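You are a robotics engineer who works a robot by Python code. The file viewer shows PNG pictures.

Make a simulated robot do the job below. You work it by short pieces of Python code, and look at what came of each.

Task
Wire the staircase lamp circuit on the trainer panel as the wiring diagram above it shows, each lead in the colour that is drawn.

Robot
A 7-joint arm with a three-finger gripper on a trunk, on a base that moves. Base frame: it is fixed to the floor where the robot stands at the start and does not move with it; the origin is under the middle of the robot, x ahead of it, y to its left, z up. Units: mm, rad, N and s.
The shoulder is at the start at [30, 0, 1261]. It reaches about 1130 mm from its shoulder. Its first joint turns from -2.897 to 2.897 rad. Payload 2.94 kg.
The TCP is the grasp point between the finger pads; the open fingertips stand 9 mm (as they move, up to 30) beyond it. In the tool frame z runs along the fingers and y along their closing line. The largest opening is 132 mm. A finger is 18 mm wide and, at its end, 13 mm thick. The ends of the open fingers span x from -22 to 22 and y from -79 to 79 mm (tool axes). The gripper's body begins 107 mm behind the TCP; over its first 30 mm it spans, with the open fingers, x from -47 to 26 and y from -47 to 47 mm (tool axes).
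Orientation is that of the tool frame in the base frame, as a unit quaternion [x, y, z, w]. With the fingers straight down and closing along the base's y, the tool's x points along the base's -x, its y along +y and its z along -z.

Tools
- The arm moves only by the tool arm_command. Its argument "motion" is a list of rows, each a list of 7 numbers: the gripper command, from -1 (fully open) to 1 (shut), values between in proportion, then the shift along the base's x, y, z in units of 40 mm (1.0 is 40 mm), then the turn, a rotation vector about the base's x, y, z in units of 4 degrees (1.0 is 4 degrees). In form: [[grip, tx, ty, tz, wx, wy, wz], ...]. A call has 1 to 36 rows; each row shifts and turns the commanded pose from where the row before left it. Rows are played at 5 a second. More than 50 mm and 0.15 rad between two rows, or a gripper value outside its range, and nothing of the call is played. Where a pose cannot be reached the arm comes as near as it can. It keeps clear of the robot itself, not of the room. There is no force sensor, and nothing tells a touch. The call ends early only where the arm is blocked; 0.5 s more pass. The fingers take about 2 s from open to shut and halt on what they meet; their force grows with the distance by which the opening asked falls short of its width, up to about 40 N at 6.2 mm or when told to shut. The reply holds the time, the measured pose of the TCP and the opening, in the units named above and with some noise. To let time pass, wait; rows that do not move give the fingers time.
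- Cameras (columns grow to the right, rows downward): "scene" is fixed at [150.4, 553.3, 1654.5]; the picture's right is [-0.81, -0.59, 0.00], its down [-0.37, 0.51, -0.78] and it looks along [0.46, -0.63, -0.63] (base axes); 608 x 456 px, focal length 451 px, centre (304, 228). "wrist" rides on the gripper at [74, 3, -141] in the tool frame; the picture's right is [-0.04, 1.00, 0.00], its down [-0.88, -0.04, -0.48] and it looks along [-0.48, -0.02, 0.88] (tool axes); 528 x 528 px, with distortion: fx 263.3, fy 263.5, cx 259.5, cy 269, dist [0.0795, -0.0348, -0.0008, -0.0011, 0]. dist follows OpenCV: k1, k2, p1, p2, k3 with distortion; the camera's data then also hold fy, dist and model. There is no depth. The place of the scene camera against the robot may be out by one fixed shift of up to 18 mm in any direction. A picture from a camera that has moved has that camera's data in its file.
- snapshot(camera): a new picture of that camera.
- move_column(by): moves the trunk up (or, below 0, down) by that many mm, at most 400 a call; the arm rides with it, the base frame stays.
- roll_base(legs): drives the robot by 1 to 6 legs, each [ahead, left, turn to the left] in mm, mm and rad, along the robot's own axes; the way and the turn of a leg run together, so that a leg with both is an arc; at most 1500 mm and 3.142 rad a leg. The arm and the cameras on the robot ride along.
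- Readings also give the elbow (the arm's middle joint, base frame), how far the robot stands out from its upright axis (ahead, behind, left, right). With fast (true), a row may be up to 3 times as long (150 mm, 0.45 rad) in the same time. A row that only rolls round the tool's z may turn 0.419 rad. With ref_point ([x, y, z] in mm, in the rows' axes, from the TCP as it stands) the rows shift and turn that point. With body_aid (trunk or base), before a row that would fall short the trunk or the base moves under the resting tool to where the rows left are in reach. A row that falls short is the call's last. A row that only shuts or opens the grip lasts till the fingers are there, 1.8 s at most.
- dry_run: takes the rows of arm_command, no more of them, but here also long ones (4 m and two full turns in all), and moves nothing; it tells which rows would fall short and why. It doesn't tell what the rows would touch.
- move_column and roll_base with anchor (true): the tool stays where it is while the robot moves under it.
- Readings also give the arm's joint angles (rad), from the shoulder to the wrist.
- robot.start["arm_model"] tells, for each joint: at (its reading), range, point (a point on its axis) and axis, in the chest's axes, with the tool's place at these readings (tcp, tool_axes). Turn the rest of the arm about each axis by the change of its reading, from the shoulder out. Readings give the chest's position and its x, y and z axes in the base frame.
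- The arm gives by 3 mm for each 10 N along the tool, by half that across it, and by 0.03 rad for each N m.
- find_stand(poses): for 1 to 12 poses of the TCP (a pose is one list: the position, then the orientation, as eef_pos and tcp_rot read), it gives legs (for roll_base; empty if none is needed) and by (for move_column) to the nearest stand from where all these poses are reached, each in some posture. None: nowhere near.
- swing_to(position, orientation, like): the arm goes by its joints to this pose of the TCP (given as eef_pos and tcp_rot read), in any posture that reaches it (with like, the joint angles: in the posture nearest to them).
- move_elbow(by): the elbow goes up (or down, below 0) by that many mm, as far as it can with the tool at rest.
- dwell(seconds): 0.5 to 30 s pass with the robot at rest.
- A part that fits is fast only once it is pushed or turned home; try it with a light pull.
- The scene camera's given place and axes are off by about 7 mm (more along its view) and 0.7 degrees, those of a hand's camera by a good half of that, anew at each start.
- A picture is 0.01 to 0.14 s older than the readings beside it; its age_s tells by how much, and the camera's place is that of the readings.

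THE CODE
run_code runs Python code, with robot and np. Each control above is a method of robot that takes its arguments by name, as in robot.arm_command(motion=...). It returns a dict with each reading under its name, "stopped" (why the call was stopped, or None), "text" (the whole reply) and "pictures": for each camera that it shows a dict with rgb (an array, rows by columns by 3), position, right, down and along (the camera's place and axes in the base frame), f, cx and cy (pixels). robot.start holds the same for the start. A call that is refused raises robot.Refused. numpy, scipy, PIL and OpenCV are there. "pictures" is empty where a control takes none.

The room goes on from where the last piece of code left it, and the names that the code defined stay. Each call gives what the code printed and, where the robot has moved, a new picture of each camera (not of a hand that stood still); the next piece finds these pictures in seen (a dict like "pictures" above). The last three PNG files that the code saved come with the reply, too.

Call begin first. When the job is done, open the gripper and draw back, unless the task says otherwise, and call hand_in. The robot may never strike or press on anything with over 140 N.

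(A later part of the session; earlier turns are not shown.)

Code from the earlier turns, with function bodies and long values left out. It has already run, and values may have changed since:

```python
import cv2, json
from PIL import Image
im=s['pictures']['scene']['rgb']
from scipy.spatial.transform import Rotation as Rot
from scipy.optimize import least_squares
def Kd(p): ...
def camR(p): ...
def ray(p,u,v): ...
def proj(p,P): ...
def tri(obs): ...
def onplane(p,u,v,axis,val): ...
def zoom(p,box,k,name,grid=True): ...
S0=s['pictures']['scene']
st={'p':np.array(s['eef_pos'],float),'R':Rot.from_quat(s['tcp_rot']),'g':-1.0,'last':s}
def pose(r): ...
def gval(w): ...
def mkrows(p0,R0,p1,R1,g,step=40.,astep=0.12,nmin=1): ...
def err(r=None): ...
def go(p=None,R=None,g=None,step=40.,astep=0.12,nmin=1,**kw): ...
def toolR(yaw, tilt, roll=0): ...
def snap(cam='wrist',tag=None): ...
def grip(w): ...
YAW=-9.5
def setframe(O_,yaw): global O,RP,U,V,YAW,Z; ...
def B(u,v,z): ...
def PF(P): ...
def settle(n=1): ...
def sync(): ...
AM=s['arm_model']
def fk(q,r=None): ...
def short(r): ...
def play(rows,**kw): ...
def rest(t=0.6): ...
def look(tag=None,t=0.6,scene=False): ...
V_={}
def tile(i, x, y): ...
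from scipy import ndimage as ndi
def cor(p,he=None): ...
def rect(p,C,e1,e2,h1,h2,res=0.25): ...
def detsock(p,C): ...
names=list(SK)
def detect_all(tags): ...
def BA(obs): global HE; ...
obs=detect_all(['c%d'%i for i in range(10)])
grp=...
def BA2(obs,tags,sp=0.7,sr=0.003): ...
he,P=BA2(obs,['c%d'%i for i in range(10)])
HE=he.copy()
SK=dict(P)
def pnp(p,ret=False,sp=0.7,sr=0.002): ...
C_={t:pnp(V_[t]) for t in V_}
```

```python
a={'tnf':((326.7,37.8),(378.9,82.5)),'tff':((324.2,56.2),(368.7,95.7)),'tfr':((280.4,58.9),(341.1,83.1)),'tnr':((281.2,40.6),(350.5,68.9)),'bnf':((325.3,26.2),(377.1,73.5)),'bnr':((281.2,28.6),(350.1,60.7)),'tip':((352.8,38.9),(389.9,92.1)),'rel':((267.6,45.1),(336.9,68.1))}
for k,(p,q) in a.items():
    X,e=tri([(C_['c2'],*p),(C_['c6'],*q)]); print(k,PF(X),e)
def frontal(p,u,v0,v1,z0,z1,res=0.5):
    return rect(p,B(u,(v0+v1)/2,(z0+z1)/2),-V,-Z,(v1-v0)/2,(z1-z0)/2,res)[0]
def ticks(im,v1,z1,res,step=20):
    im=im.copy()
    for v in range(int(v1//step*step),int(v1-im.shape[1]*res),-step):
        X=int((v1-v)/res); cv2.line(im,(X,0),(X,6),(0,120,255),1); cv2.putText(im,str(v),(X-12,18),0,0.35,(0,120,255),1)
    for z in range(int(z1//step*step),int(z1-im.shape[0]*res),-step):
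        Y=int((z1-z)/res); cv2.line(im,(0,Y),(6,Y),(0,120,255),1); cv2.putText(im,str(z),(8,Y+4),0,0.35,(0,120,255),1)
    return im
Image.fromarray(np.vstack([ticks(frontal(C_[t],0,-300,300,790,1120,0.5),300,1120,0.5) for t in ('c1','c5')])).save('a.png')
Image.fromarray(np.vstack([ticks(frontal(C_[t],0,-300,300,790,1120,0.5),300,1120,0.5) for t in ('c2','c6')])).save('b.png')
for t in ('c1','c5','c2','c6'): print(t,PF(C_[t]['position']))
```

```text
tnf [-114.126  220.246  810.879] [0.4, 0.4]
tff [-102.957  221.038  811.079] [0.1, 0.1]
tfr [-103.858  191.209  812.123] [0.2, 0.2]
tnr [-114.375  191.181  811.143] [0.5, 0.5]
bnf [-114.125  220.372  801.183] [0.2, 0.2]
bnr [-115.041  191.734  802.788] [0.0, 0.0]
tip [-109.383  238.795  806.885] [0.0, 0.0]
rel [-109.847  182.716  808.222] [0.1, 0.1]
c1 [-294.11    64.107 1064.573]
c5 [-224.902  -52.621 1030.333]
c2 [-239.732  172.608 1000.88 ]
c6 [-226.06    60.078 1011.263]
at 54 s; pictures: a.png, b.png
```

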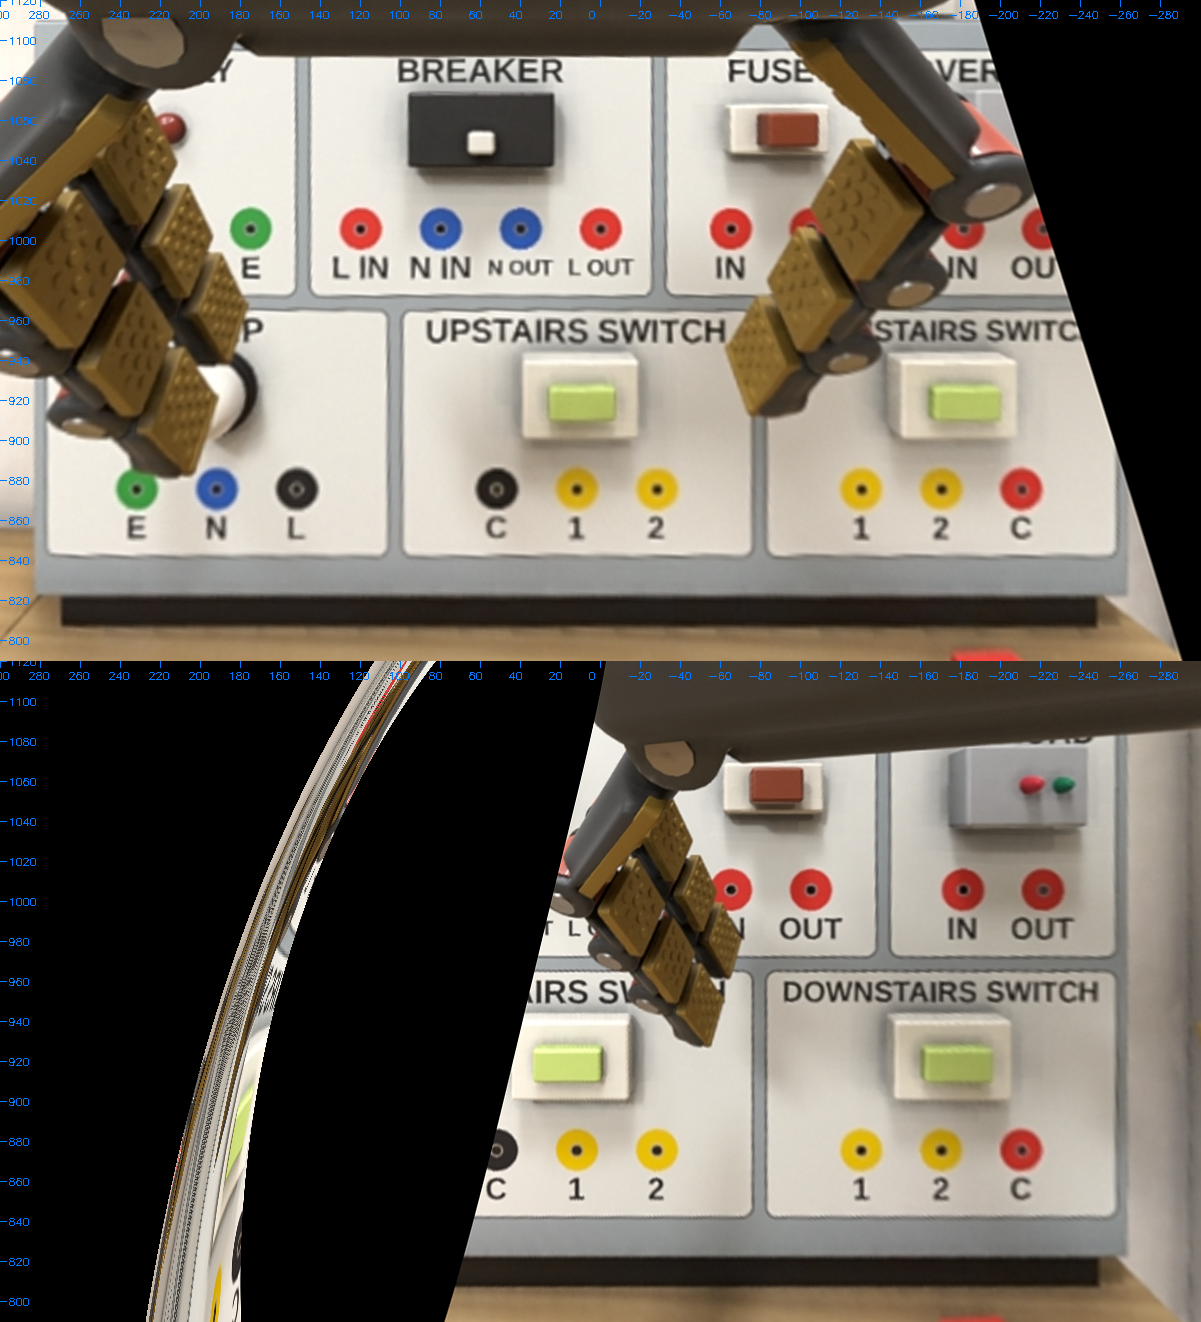

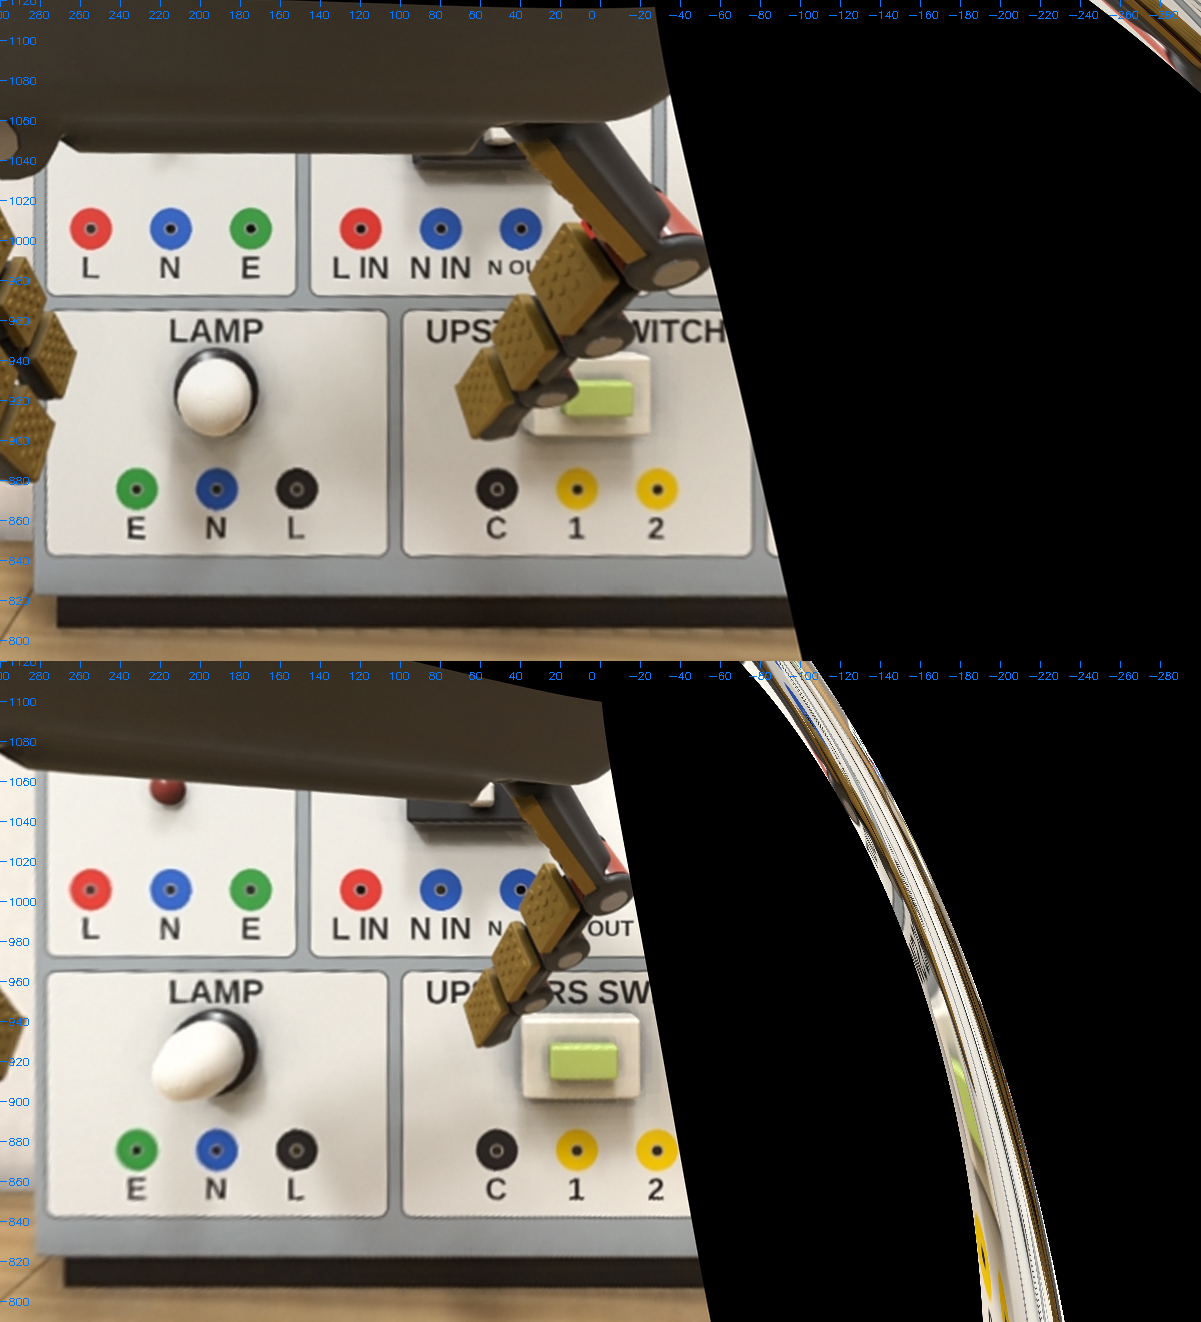

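```python
r=go(B(-250,100,1100),toolR(YAW,15))
r=go([400,250,1250],toolR(-9.5,0))
G={}
for w in (132,24,12):
    grip(w); G[w]=look(scene=True); print(G[w]['r'])
zoom(G[132],(100,190,460,380),4,'a.png')
a=zoom(G[24],(210,190,330,330),6,'b.png');b=zoom(G[12],(210,190,330,330),6,'b.png')
Image.fromarray(np.hstack([a,b])).save('b.png')
r=go([400,250,1250],toolR(-36,0)); G['side']=look(scene=True)
r=go([400,250,1250],toolR(-60,0)); G['side2']=look(scene=True)
a=zoom(G['side']['S'],(200,110,380,340),4,'c.png');b=zoom(G['side2']['S'],(200,110,380,340),4,'c.png')
Image.fromarray(np.hstack([a,b])).save('c.png')
```

```text
{'eef_pos': [404.3, 249.5, 1248.5], 'tcp_rot': [0.084, 0.996, -0.001, 0.001], 'grip_width': 131.0, 'joint angles': [-0.59, 0.138, -0.295, 1.628, -0.002, 1.667, 0.756], 'clock': 59.6}
{'eef_pos': [401.9, 248.9, 1247.7], 'tcp_rot': [0.084, 0.996, -0.001, 0.002], 'grip_width': 24.2, 'joint angles': [-0.59, 0.134, -0.293, 1.63, -0.003, 1.665, 0.756], 'clock': 62.1}
{'eef_pos': [402.5, 250.5, 1247.8], 'tcp_rot': [0.084, 0.996, -0.001, 0.002], 'grip_width': 12.3, 'joint angles': [-0.59, 0.136, -0.293, 1.628, -0.003, 1.665, 0.757], 'clock': 63.7}
at 67 s; pictures: scene, wrist, a.png, b.png, c.png
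```

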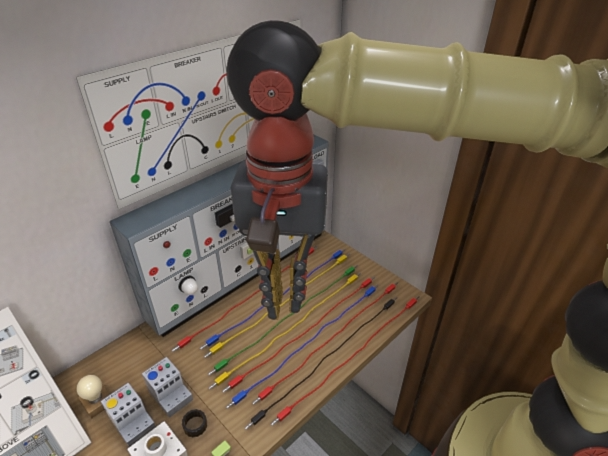

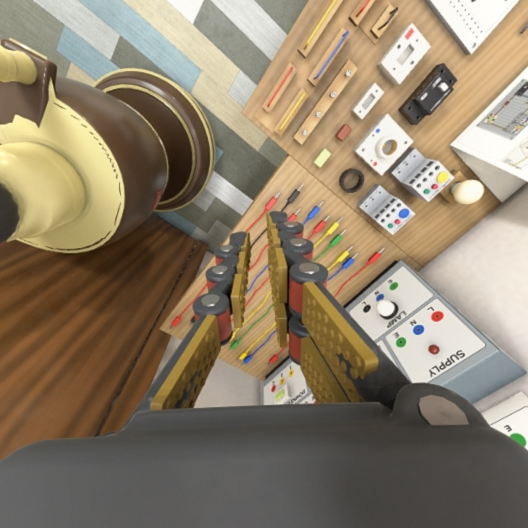

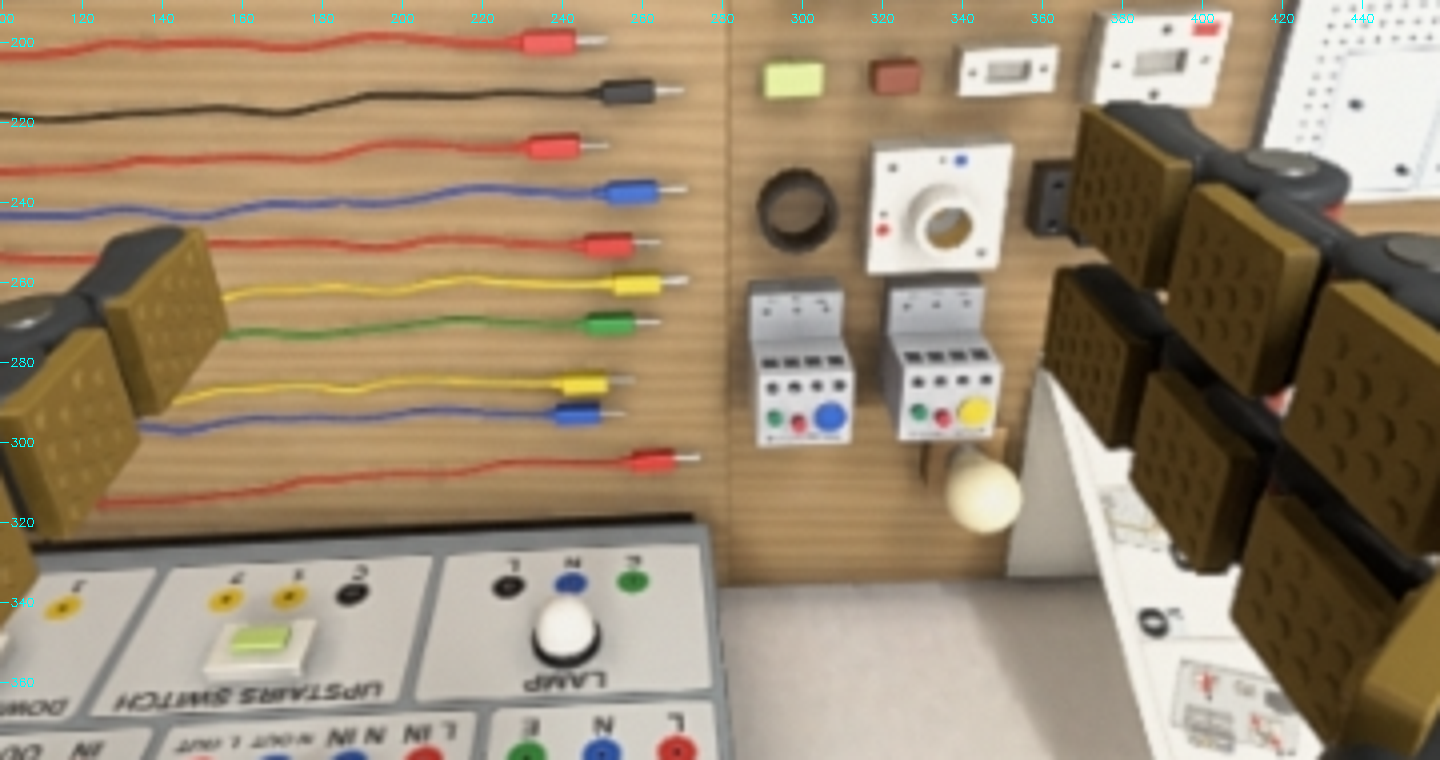

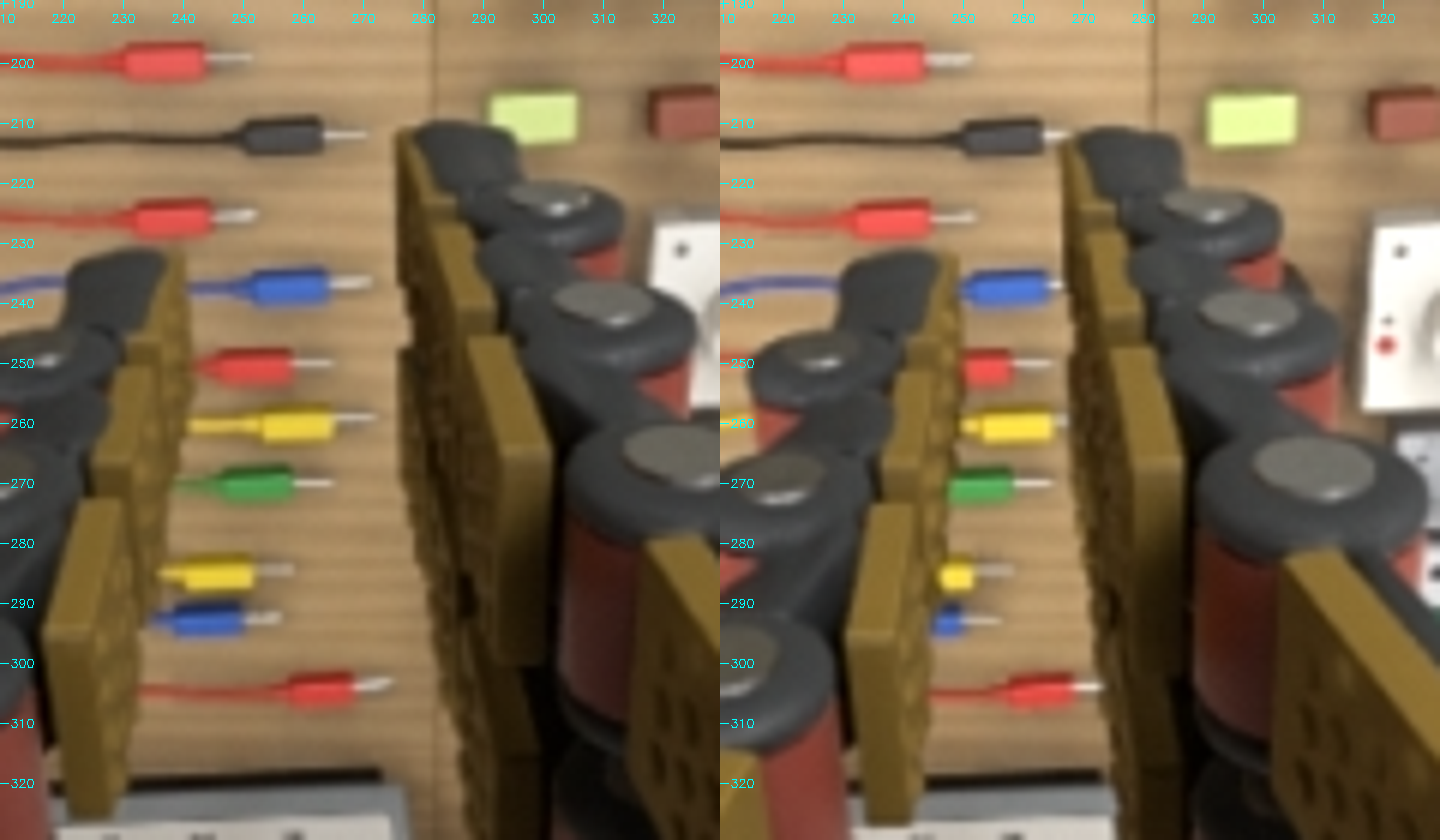

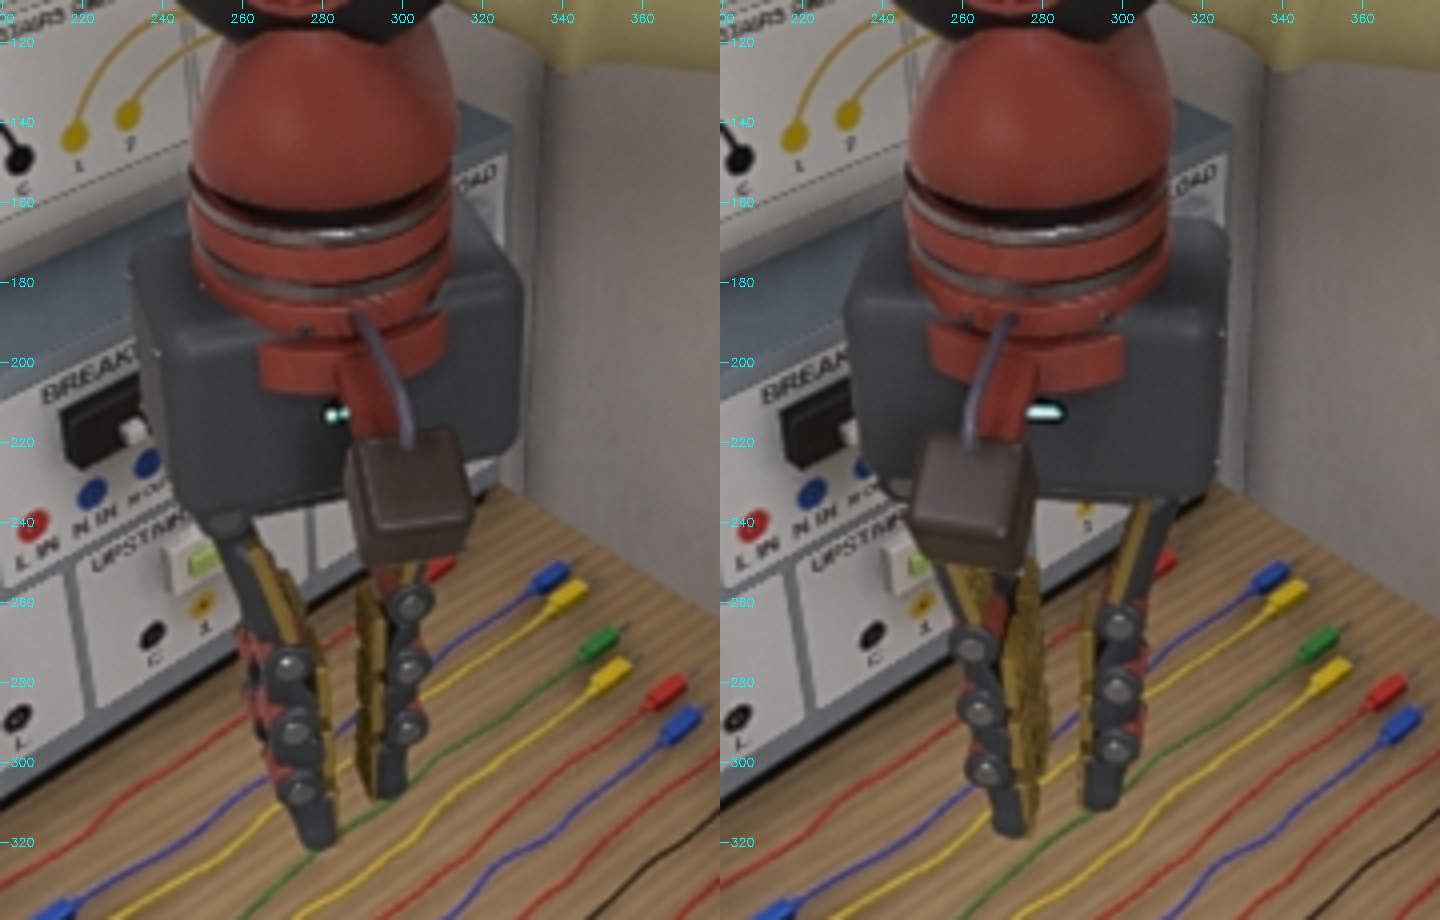

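```python
# camera in the tool frame (mean over views, with the mount correction)
allv=list(V_.values())+list(G.values())
tp=[];tr=[]
for p in allv:
    P,R=pose(p['r']); q=cor(p); tp.append(R.inv().apply(q['position']-P)); tr.append(R.inv()*Rot.from_matrix(camR(q)))
CT=np.mean(tp,0); CR=Rot.concatenate(tr).mean(); print(CT,np.std(tp,0),CR.as_matrix())
def tcam(p):
    q=dict(p); q['position']=CT; q['right'],q['down'],q['along']=CR.as_matrix().T; return q
def toolpose(q):  # tool pose from a corrected picture
    R=Rot.from_matrix(camR(q))*CR.inv(); return q['position']-R.apply(CT),R
T=tcam(G[132])
for n,(u,v),y in [('A+',(370,216.5),65.5),('A-',(366.5,245),65.5),('B+',(363.3,257),65.5),('B-',(360.5,281),65.5),('T+',(150.5,247),-65.5),('T-',(156,272),-65.5)]:
    print(n,onplane(T,u,v,1,y))
for n,(u,v),x in [('A24',(275.3,211),22),('T24',(240,231.3),9),('A12',(266.3,212),22),('T12',(249,231.7),9)]:
    print(n,onplane(T,u,v,0,x))
# scene camera
Sav=dict(S0); Sav['rgb']=S0['rgb']
sp={'SL':(153.3,271.2),'SN':(170.3,262),'SE':(186.5,252.7),'BLI':(207.8,241),'BNI':(222.8,233),'BNO':(236.8,225.3),'BLO':(250.2,217.8),'FI':(271,206.5),'FO':(283,200),'OI':(304.7,188),'OO':(315.7,182),'LE':(174.4,307.2),'LL':(203.7,289.1),'UC':(237.7,268.6),'U1':(250.2,261),'U2':(262.4,253.4),'D1':(291.3,235.8),'D2':(302,229.2),'DC':(312,222.8)}
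Pw=np.array([SK[k] for k in sp]+[B(-109.4,205.7,807)]);uv=np.array(list(sp.values())+[(216.2,347.6)])
sc=np.array([8,8,8,.012,.012,.012])
sol=least_squares(lambda x:np.concatenate([((proj(cor(S0,x*sc),Pw)-uv)/0.25).ravel(),x]),np.zeros(6)); SE_=sol.x*sc; print(SE_,np.std(sol.fun[:-6])*.25)
def scam(p): return cor(p,SE_)
r=go([400,250,1270],toolR(40,30)); G['side3']=look(scene=True)
def drawpts(img,cam,box,k,segs,col=(0,255,0)):
    for a,b in segs:
        uv=(proj(cam,[a,b])-box[:2]+.5)*k
        cv2.line(img,tuple(np.round(uv[0]*8).astype(int)),tuple(np.round(uv[1]*8).astype(int)),col,1,cv2.LINE_AA,3)
    return img
S=scam(G['side3']['S']);P,R=toolpose(cor(G['side3']))
box=np.array((220,110,440,330));a=zoom(S,box,6,'a.png')
segs=[]
for x in range(-100,101,20): segs.append((P+R.apply([x,0,-200]),P+R.apply([x,0,40])))
for z in range(-200,41,20): segs.append((P+R.apply([-100,0,z]),P+R.apply([100,0,z])))
Image.fromarray(drawpts(a,S,box,6,segs)).save('a.png')
```

```text
[  71.164    3.522 -143.737] [0.815 0.83  0.532] [[-0.041 -0.879 -0.476]
 [ 0.999 -0.041 -0.011]
 [-0.01  -0.476  0.879]]
A+ [22.744 65.5    2.574]
A- [ 6.118 65.5    0.708]
B+ [-2.531 65.5    2.341]
B- [-18.651  65.5     0.664]
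T+ [  6.907 -65.5     9.476]
T- [-10.026 -65.5     7.913]
A24 [22.    13.423 25.336]
T24 [  9.    -10.626  25.846]
A12 [22.     7.523 23.995]
T12 [ 9.    -4.484 24.366]
[ 0.643 -8.076  8.397  0.005 -0.003 -0.003] 0.1494542592056684
at 72 s; pictures: scene, wrist, a.png
```

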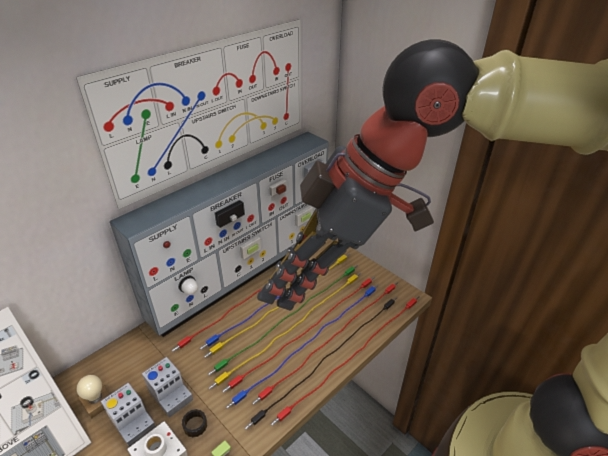

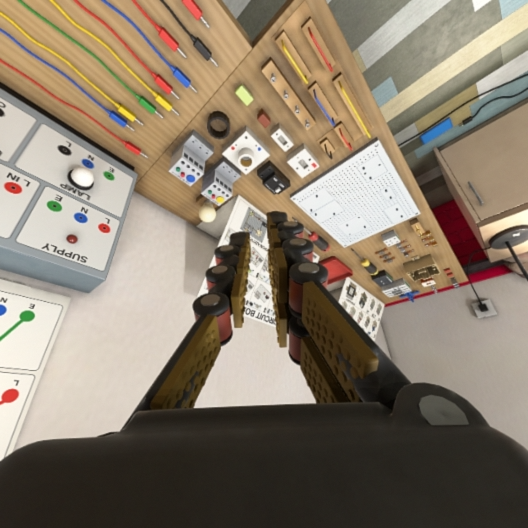

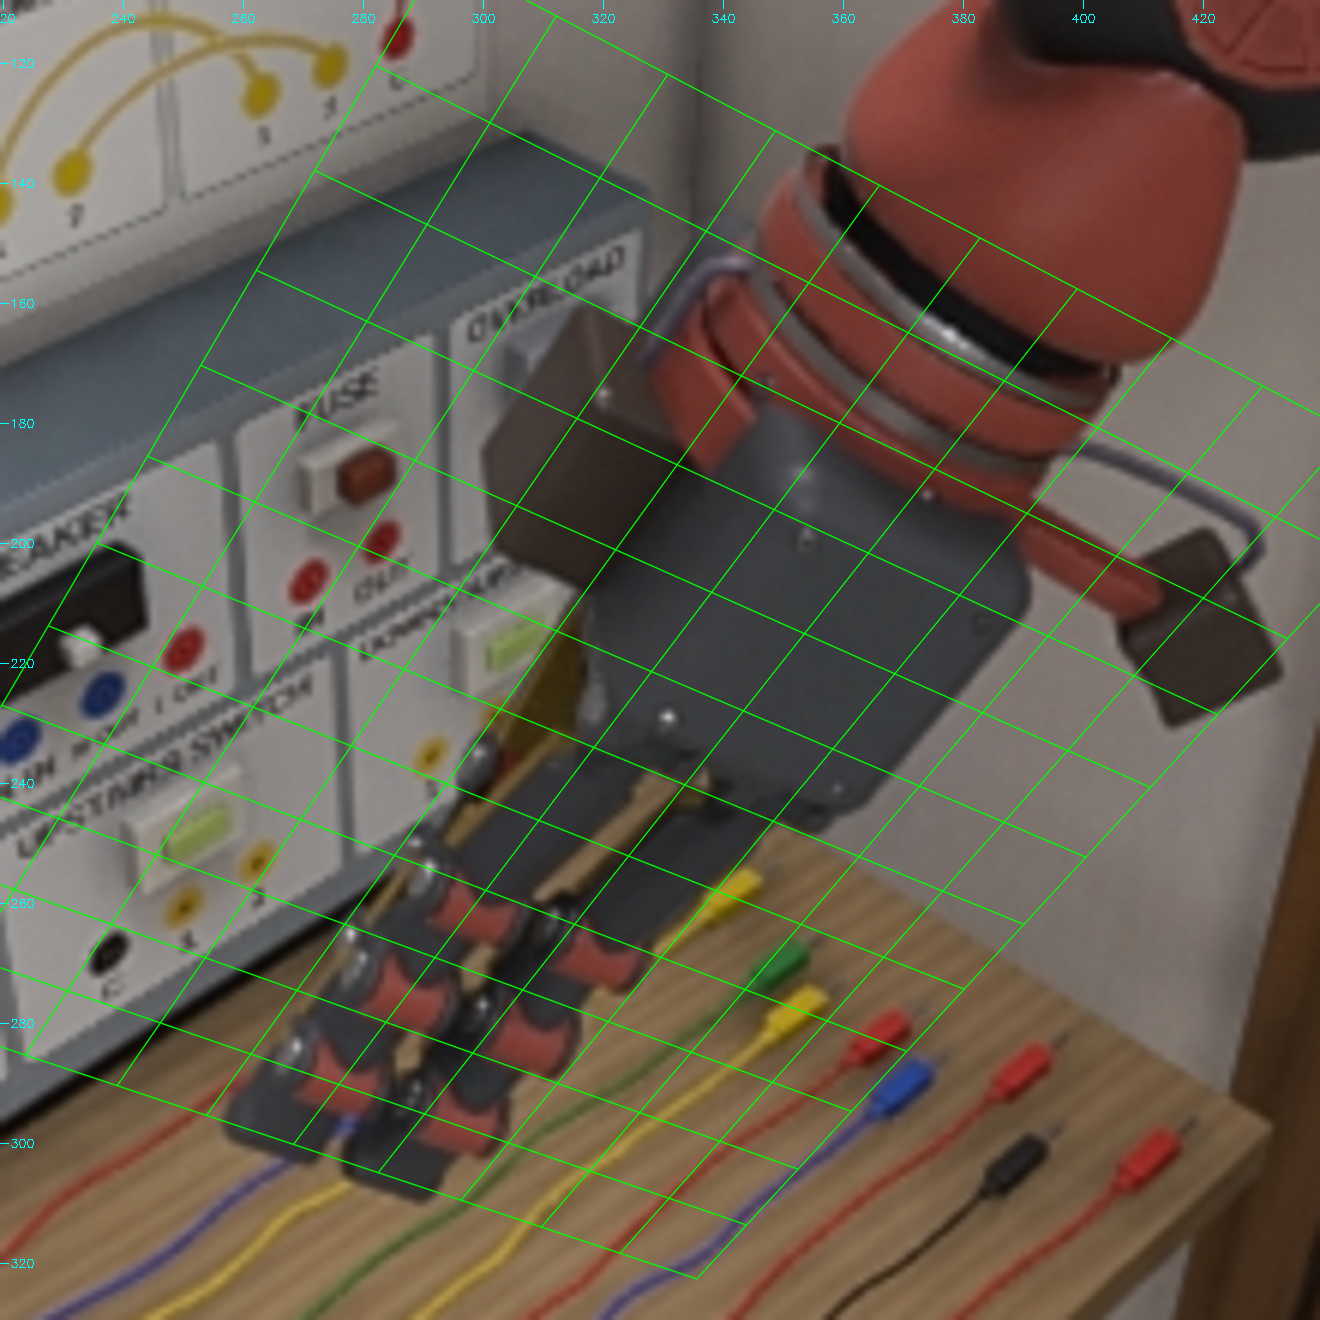

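```python
CT=CT+np.array([0,-1.45,0])
r=go(B(-200,20,1020),toolR(YAW,15)); print(r['joint angles'],r['elbow'],r['trunk travel left (down, up)'])
r=robot.move_elbow(by=-200); st['last']=r; print(r['text'])
r=go(B(-200,20,1000),toolR(YAW,5)); print(r['joint angles'],r['elbow'],err())
W=look('top1'); q,n=pnp(W,True); print(n)
def topview(q,u0,u1,v0,v1,z=813,res=0.5,step=20):
    im=rect(q,B((u0+u1)/2,(v0+v1)/2,z),-V,-U,(v1-v0)/2,(u1-u0)/2,res)[0]
    return ticks(im,v1,u1,res,step)
Image.fromarray(topview(q,-380,10,-300,330)).save('a.png')
```

```text
[0.0, 0.089, -0.012, 1.967, -0.054, 0.84, 0.195] [110.5, 1.8, 1430.5] [-51.0, 489.0]
clock: 77.2
eef_pos: [568.5, -9.5, 1016.7]
tcp_rot: [0.081, 0.988, -0.01, 0.13]
grip_width: 12.3
joint angles: [0.0, 0.082, -0.03, 1.941, -0.052, 0.887, 0.192]
elbow: [99.7, -2.1, 1410.3]
out of reach, approached as far as the arm can: row 1
trunk travel left (down, up): [-51.0, 489.0]
robot x, y, heading: [-3.6, 0.1, -0.001]
stands out: [599.0, 270.0, 275.0, 270.0]
chest position: [1.8, 1.2, 965.7]
chest axes: [[1.0, 0.0, -0.0035], [0.0, 1.0, -0.0009], [0.0035, 0.0009, 1.0]]
[0.012, 0.187, -0.024, 1.854, -0.017, 1.035, 0.159] [148.1, -2.0, 1409.3] (array([ 2.243, -1.258, -2.3  ]), array([-0.162,  0.069,  0.036]))
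6
at 79 s; pictures: scene, wrist, a.png
```

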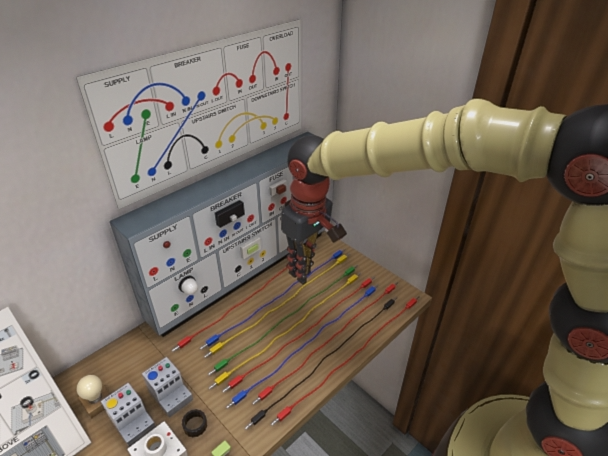

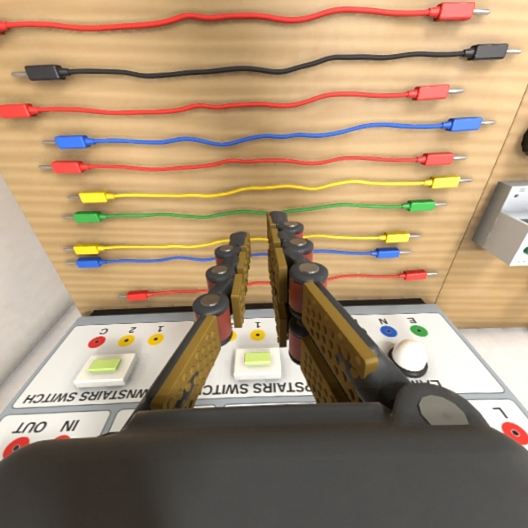

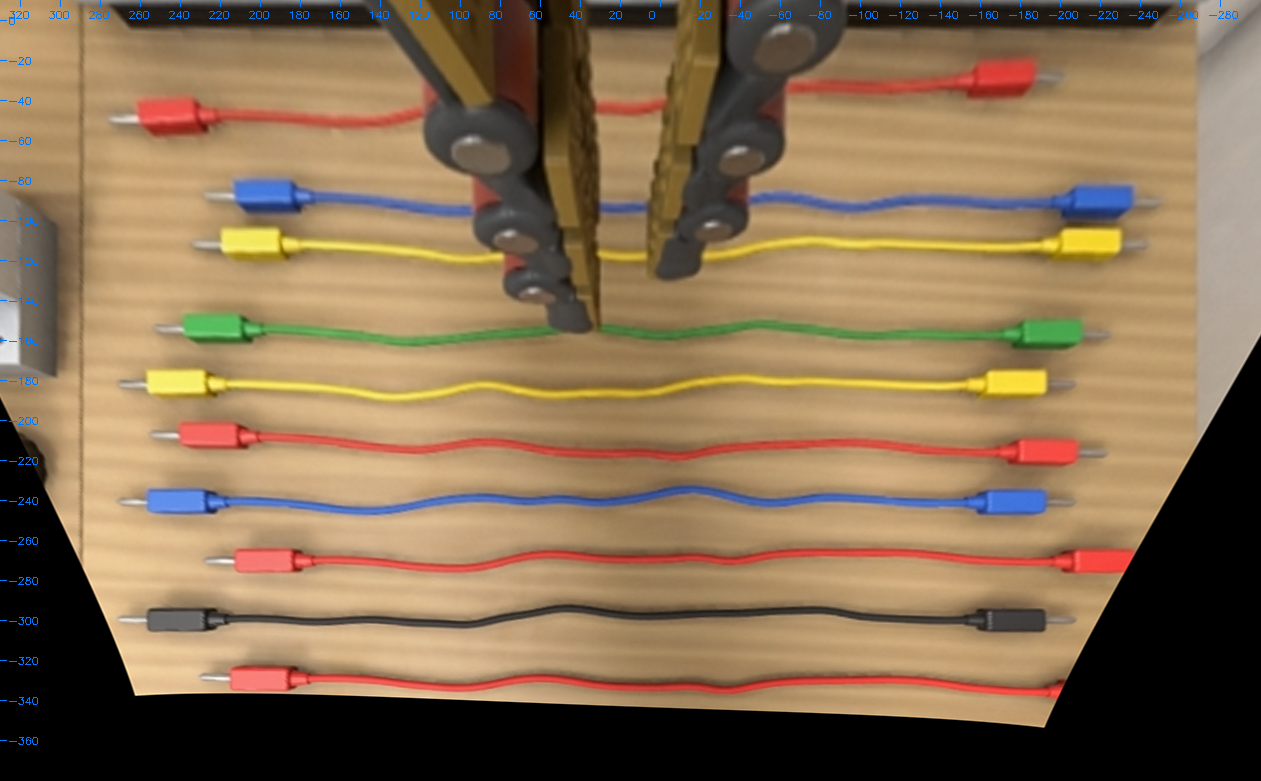

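```python
lim=np.array(AM['range'])
def ik(p,R,j3,q0=None,r=None):
    q0=np.array(st['last']['joint angles']) if q0 is None else np.array(q0)
    def f(x):
        q=np.insert(x,2,j3); a,Ra,_=fk(q,r); return np.concatenate([(a-p)/100,(Ra*R.inv()).as_rotvec()])
    sol=least_squares(f,np.delete(q0,2)); q=np.insert(sol.x,2,j3)
    return q,np.abs(sol.fun).max(),bool(((q>lim[:,0])&(q<lim[:,1])).all())
for nm,p,R in [('now',B(-230,20,1050),toolR(YAW,5)),('ins low',B(-45,0,900),toolR(YAW,45)),('ins up',B(-45,0,1030),toolR(YAW,45)),('ins low L',B(-45,230,900),toolR(YAW,45)),('pick far R',B(-330,-180,835),toolR(YAW-90,45)),('pick far L',B(-330,180,835),toolR(YAW+90,45))]:
    for j3 in (0.6,1.1,1.5):
        y=YAW if 'pick' not in nm else 0
        q0=[0,-0.5,j3,1.3,0,0.6,0] if 'pick' not in nm else ([0,-0.5,j3,1.5,1.,1.,-1.8] if 'L' in nm else [0,-0.5,j3,1.5,-1.,1.,1.8])
        q,e,ok=ik(p,R,j3,q0); print(nm,q,round(e,3),ok,fk(q)[2][2:4].round().tolist())
def boxpts(x0,x1,y0,y1,z0,z1,d=4):
    g=[np.linspace(a,b,max(2,int(np.ceil(abs(b-a)/d))+1)) for a,b in((x0,x1),(y0,y1),(z0,z1))]
    P=np.stack(np.meshgrid(*g,indexing='ij'),-1); m=np.zeros(P.shape[:3],bool); m[[0,-1]]=1;m[:,[0,-1]]=1;m[:,:,[0,-1]]=1
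    return P[m]
ZT0=26.5
def ztip(w): return ZT0+ (np.sqrt(max(52**2-(w/2-25)**2,0))-np.sqrt(52**2-19**2))
def hand(w):
    zt=ztip(w);h=w/2;parts={}
    for n,(x0,x1),sg in(('A',(4,22),1),('B',(-22,-4),1),('T',(-9,9),-1)):
        parts[n+'tip']=boxpts(x0,x1,sg*h,sg*(h+13),zt-16,zt,2)
        L=[boxpts(x0-1,x1+1,sg*h,sg*(h+19),zt-80,zt-14)]
        for a in np.linspace(0,1,10):
            y=(h+10)*(1-a)+35*a; z=(zt-75)*(1-a)-105*a; L.append(boxpts(x0,x1,sg*(y-10),sg*(y+10),z-3,z+3,6))
        parts[n]=np.vstack(L)
    parts['palm']=boxpts(-26,26,-47,47,-168,-100,6)
    parts['box']=boxpts(-55,-26,-24,24,-165,-122,6)
    parts['cam']=boxpts(55,102,-13,19,-178,-130,6)
    th=np.linspace(0,2*np.pi,32)
    parts['wrist']=np.vstack([np.c_[38*np.cos(th),38*np.sin(th),np.full(32,z)] for z in range(-240,-160,8)]+[np.c_[52*np.sin(a)*np.cos(th),52*np.sin(a)*np.sin(th),np.full(32,-268+52*np.cos(a))] for a in np.linspace(0,np.pi,12)])
    return parts
ZTAB=801.0
ENV={'panel':(0,100,-265,284,822,1112),'foot':(8,100,-255,275,790,822),'wall':(-900,100,-500,-325,0,2500),
'swU':(-12,0,-17,40,907,945),'rkU':(-18,0,-5,28,917,935),'swD':(-12,0,-199,-142,907,945),'rkD':(-18,0,-187,-154,917,935),
'brk':(-16,0,24,96,1037,1075),'lever':(-28,0,53,67,1043,1060),'fuse':(-11,0,-110,-60,1043,1069),'cap':(-22,0,-100,-71,1047,1065),'ovl':(-19,0,-230,-173,1037,1075),'ovb':(-26,0,-218,-190,1050,1062),'led':(-12,0,207,223,1048,1064),
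'contactor':(-185,-95,305,360,790,885)}
def sdbox(P,b):
    lo=np.array(b[::2],float);hi=np.array(b[1::2],float);d=np.maximum(lo-P,P-hi)
    return np.linalg.norm(np.maximum(d,0),axis=1)+np.minimum(d.max(1),0)
PLUGGED={}
def clear(p,R,w,n=5,skip=(),quiet=False):
    out=[]
    for nm,pts in hand(w).items():
        P=PF(p+R.apply(pts)); out.append((P[:,2].min()-ZTAB,nm,'table'))
        for e,b in ENV.items(): out.append((sdbox(P,b).min(),nm,e))
        rr=np.hypot(P[:,1]-191.7,P[:,2]-926); out.append(((np.hypot(rr,P[:,0]-np.clip(P[:,0],-24,0))-16).min(),nm,'bulb'))
        out.append((np.hypot(np.maximum(rr-21,0),np.maximum(-9-P[:,0],0)).min(),nm,'ring'))
        for k in PLUGGED:
            if k in skip: continue
            c=PF(SK[k]); out.append((sdbox(P,(-40,0,c[1]-7,c[1]+7,c[2]-7,c[2]+7)).min(),nm,k))
    out=sorted(o for o in out if o[2] not in skip)
    if not quiet: print('clear:',[(round(float(a),1),b,c) for a,b,c in out[:n]])
    return out[0][0]
```

```text
now [ 0.007 -0.224  0.6    1.458 -0.012  1.221  0.16 ] 0.0 True [[-19.0, 3.0, 1192.0], [102.0, 2.0, 1385.0]]
now [ 0.007 -0.466  1.1    1.065 -0.012  1.355  0.158] 0.0 True [[-70.0, 3.0, 1174.0], [97.0, 2.0, 1329.0]]
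now [ 0.007 -0.621  1.5    0.668 -0.012  1.507  0.156] 0.0 True [[-99.0, 3.0, 1156.0], [100.0, 2.0, 1266.0]]
ins low [ 0.052  0.038  0.6    1.717  1.611 -0.078 -1.53 ] 0.0 True [[39.0, 2.0, 1197.0], [206.0, -7.0, 1352.0]]
ins low [ 0.052 -0.243  1.1    1.362 -0.505  0.16   0.58 ] 0.0 True [[-23.0, 5.0, 1191.0], [173.0, -5.0, 1306.0]]
ins low [ 0.052 -0.46   1.5    1.032 -0.266  0.297  0.335] 0.0 True [[-68.0, 7.0, 1174.0], [145.0, -4.0, 1251.0]]
ins up [ 0.053 -0.124  0.6    1.579 -0.252  0.312  0.32 ] 0.0 True [[3.0, 4.0, 1196.0], [143.0, -3.0, 1375.0]]
ins up [ 0.053 -0.384  1.1    1.205 -0.179  0.444  0.242] 0.0 True [[-53.0, 7.0, 1181.0], [125.0, -3.0, 1322.0]]
ins up [ 0.053 -0.569  1.5    0.842 -0.138  0.589  0.195] 0.0 True [[-89.0, 8.0, 1162.0], [115.0, -2.0, 1262.0]]
ins low L [-0.361  0.18   0.6    1.488 -1.173  0.392  1.533] 0.0 True [[68.0, 16.0, 1194.0], [243.0, 82.0, 1323.0]]
ins low L [-0.361 -0.066  1.1    1.1   -0.917  0.46   1.252] 0.0 True [[17.0, -3.0, 1197.0], [217.0, 72.0, 1275.0]]
ins low L [-0.361 -0.229  1.5    0.713 -0.721  0.563  1.027] 0.0 True [[-17.0, -16.0, 1192.0], [195.0, 64.0, 1218.0]]
pick far R [ 0.002 -0.007  0.6    2.016 -0.991  0.984  2.497] 0.0 True [[29.0, 2.0, 1197.0], [189.0, 2.0, 1359.0]]
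pick far R [ 0.002 -0.34   1.1    1.695 -0.915  1.074  2.351] 0.0 True [[-44.0, 2.0, 1185.0], [141.0, 2.0, 1318.0]]
pick far R [ 0.002 -0.629  1.5    1.423 -0.855  1.176  2.212] 0.0 True [[-101.0, 2.0, 1155.0], [97.0, 2.0, 1267.0]]
pick far L [ 0.049 -0.011  0.6    2.024  1.185  0.863 -2.422] 0.0 True [[28.0, 2.0, 1197.0], [187.0, -5.0, 1360.0]]
pick far L [ 0.049 -0.346  1.1    1.704  1.073  0.929 -2.243] 0.0 True [[-45.0, 6.0, 1184.0], [139.0, -3.0, 1319.0]]
pick far L [ 0.049 -0.637  1.5    1.432  0.978  1.014 -2.074] 0.0 True [[-102.0, 9.0, 1154.0], [95.0, -1.0, 1267.0]]
at 79 s; pictures: none, as the robot has not moved
```

```python
def ztip(w): return ZT0+(np.sqrt(55.5**2-(w/2-22)**2)-np.sqrt(55.5**2-16**2))
p,R=B(-230,20,1080),toolR(YAW,5)
go(p,R)
q,e,ok=ik(p,R,1.35,[0,-0.5,1.35,1,0,1.3,0.1]); print(q,e,ok)
r=robot.swing_to(position=[float(x) for x in p],orientation=[float(x) for x in R.as_quat()],like=[float(x) for x in q]); st['last']=r; print(r['text'])
def head(psi): a=np.radians(psi); return U*np.cos(a)+V*np.sin(a)   # psi in the panel frame: 0 = into the panel, +90 = left
def grasp_pose(Fu,Fv,psi,t=45,rho=16,sc=-25,wopen=20,eps=0.0,dy=0):
    R=toolR(YAW+psi,t,rho); d=head(psi); lf=head(psi+90)
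    c=np.radians(rho); hc=6*(np.cos(c)+abs(np.sin(c)))
    A0=B(Fu,Fv,ZTAB+hc)+lf*(-1.0*np.sign(rho)+dy)     # front face centre once rolled
    up=np.cross(d,R.apply([0,1,0]))
    p=A0+d*sc-R.apply([9,0,ztip(12)])
    low=min(min((p+R.apply(hand(w)[k]))[:,2].min() for k in('Atip','Btip','Ttip')) for w in (wopen,12))
    sh=(ZTAB+eps-low)/up[2]
    return p+up*sh,R,6-sh
for t,rho in((45,16),(45,20),(40,14),(40,16),(35,12),(35,0),(50,18)):
    p,R,dep=grasp_pose(-26,-186,-90,t,rho); print(t,rho,round(dep,1),PF(p)); clear(p,R,20,6)
```

```text
[ 0.006 -0.563  1.35   0.771 -0.012  1.496  0.157] 1.8326318240724505e-12 True
clock: 84.1
eef_pos: [533.1, -4.5, 1080.6]
tcp_rot: [0.081, 0.996, -0.005, 0.043]
grip_width: 12.3
joint angles: [0.002, 0.094, -0.079, 1.803, -0.017, 1.234, 0.166]
elbow: [98.0, 0.4, 1412.8]
trunk travel left (down, up): [-46.0, 494.0]
robot x, y, heading: [-3.6, 0.1, -0.001]
stands out: [573.0, 270.0, 275.0, 270.0]
chest position: [3.7, 1.3, 964.7]
chest axes: [[1.0, 0.0, -0.0034], [0.0, 1.0, -0.0009], [0.0034, 0.0009, 1.0]]
45 16 6.2 [ -33.851 -148.626  832.312]
clear: [(0.1, 'Ttip', 'table'), (0.4, 'Atip', 'table'), (1.1, 'A', 'panel'), (3.1, 'palm', 'panel'), (3.2, 'palm', 'swU'), (3.9, 'B', 'panel')]
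45 20 5.1 [ -35.902 -148.626  833.148]
clear: [(0.0, 'Ttip', 'table'), (1.0, 'A', 'panel'), (2.6, 'Atip', 'table'), (6.1, 'B', 'panel'), (6.6, 'T', 'table'), (6.9, 'Atip', 'panel')]
40 14 6.6 [ -33.157 -150.861  832.967]
clear: [(0.2, 'Atip', 'table'), (0.3, 'Ttip', 'table'), (0.8, 'A', 'panel'), (2.0, 'palm', 'panel'), (3.0, 'B', 'panel'), (6.5, 'Atip', 'panel')]
40 16 6.3 [ -34.1   -150.861  833.183]
clear: [(0.0, 'Ttip', 'table'), (0.7, 'A', 'panel'), (1.1, 'Atip', 'table'), (3.9, 'B', 'panel'), (5.4, 'palm', 'panel'), (6.7, 'Atip', 'panel')]
35 12 7.1 [ -32.36  -153.173  833.333]
clear: [(0.0, 'Atip', 'table'), (0.3, 'A', 'panel'), (0.3, 'palm', 'panel'), (0.4, 'Ttip', 'table'), (2.0, 'B', 'panel'), (6.3, 'Atip', 'panel')]
35 0 3.7 [ -26.    -153.173  836.181]
clear: [(-25.4, 'wrist', 'panel'), (-21.0, 'palm', 'panel'), (-19.0, 'A', 'panel'), (-19.0, 'B', 'panel'), (-7.3, 'wrist', 'brk'), (-7.0, 'cam', 'rkU')]
50 18 5.8 [ -34.454 -146.485  831.502]
clear: [(-1.0, 'palm', 'rkU'), (0.0, 'Ttip', 'table'), (0.7, 'Atip', 'table'), (1.0, 'A', 'panel'), (1.5, 'palm', 'swU'), (3.5, 'palm', 'panel')]
at 84 s; pictures: scene, wrist
```

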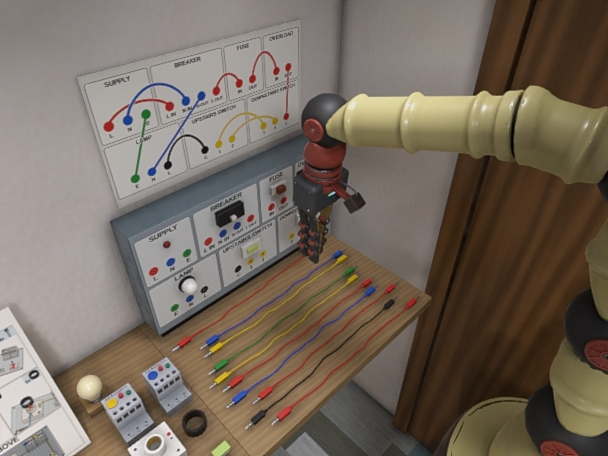

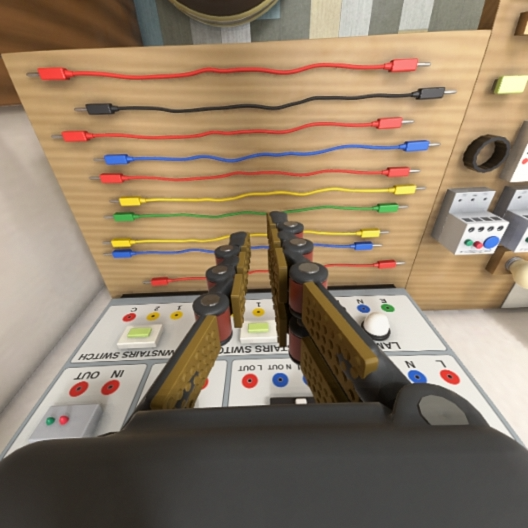

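```python
r=go([420,200,1250],toolR(YAW,5)); print(r['joint angles'])
r=go([330,330,1250],toolR(60,-55)); print(r['joint angles'],r['elbow'])
W=look()
im=rect(cor(W),np.array([-200,100,0.]),np.array([0,-1,0.]),np.array([-1,0,0.]),800,800,2)[0]
cv2.circle(im,(450,300),135,(0,255,0),1)
Image.fromarray(im).save('a.png')
```

```text
[-0.508, 0.026, -0.185, 1.599, -0.061, 1.632, 0.667]
STOPPED clock: 87.8
eef_pos: [387.1, 246.4, 1249.2]
tcp_rot: [-0.115, 0.981, -0.09, -0.125]
grip_width: 12.3
joint angles: [-0.623, 0.234, -0.178, 1.379, -0.04, 2.011, 0.38]
elbow: [115.9, 62.6, 1412.3]
out of reach, approached as far as the arm can: row 5 (row 5: joint 6 at its end (1 is at the shoulder); short by 5.0 mm and 0.052 rad)
joints allow a turn about the tool's z of: [2.618, -3.316]
trunk travel left (down, up): [-37.0, 503.0]
robot x, y, heading: [-3.6, 0.1, -0.001]
stands out: [510.0, 270.0, 362.0, 270.0]
chest position: [3.0, 2.3, 972.5]
chest axes: [[1.0, 0.0, -0.0028], [0.0, 1.0, -0.0025], [0.0028, 0.0025, 1.0]]
Traceback (most recent call last):
  File "code20", line 3, in <module>
    r=go([330,330,1250],toolR(60,-55)); print(r['joint angles'],r['elbow'])
  File "code3", line 25, in go
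    return play(mkrows(st['p'],st['R'],p,R,g,step,astep,nmin),**kw)
  File "code7", line 11, in play
    print('STOPPED',r['text']); sync(); raise RuntimeError('stopped')
                                        ^^^^^^^^^^^^^^^^^^^^^^^^^^^^^
RuntimeError: stopped
at 88 s; pictures: scene, wrist
```

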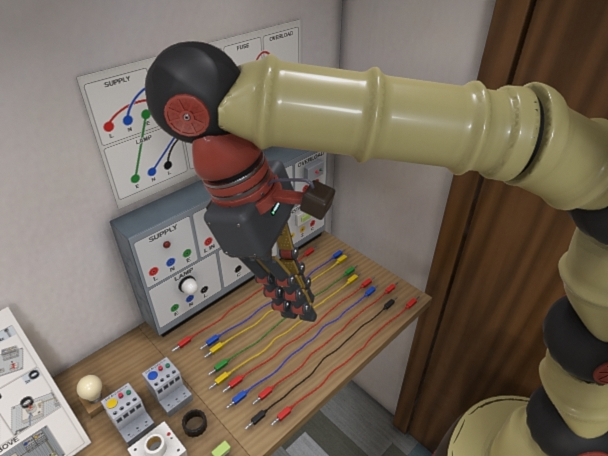

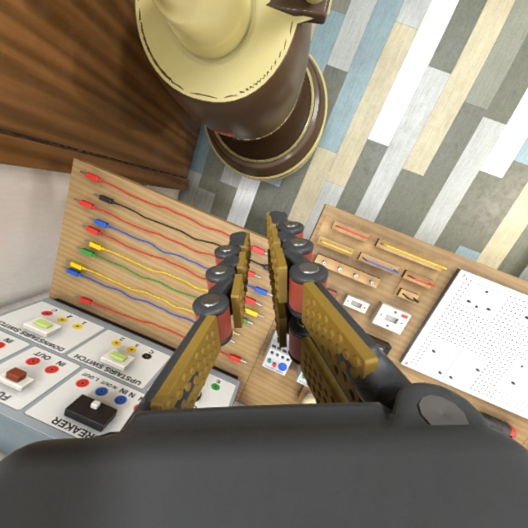

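```python
r=go([300,400,1250],toolR(110,-10)); print(r['joint angles'],r['elbow'])
W=look()
im=rect(cor(W),np.array([-200,100,0.]),np.array([0,-1,0.]),np.array([-1,0,0.]),800,800,2)[0]
cv2.circle(im,(450,300),135,(0,255,0),1)
c=B(-970,10,0); print(c); cv2.circle(im,(int(400-(c[1]-100)/2),int(400-(c[0]+200)/2)),135,(255,0,0),1)
Image.fromarray(im).save('a.png')
```

```text
[-1.045, 0.208, -0.148, 1.375, -0.136, 1.812, -0.902] [80.6, 85.4, 1420.1]
[-197.454  105.482    0.   ]
at 92 s; pictures: scene, wrist, a.png
```

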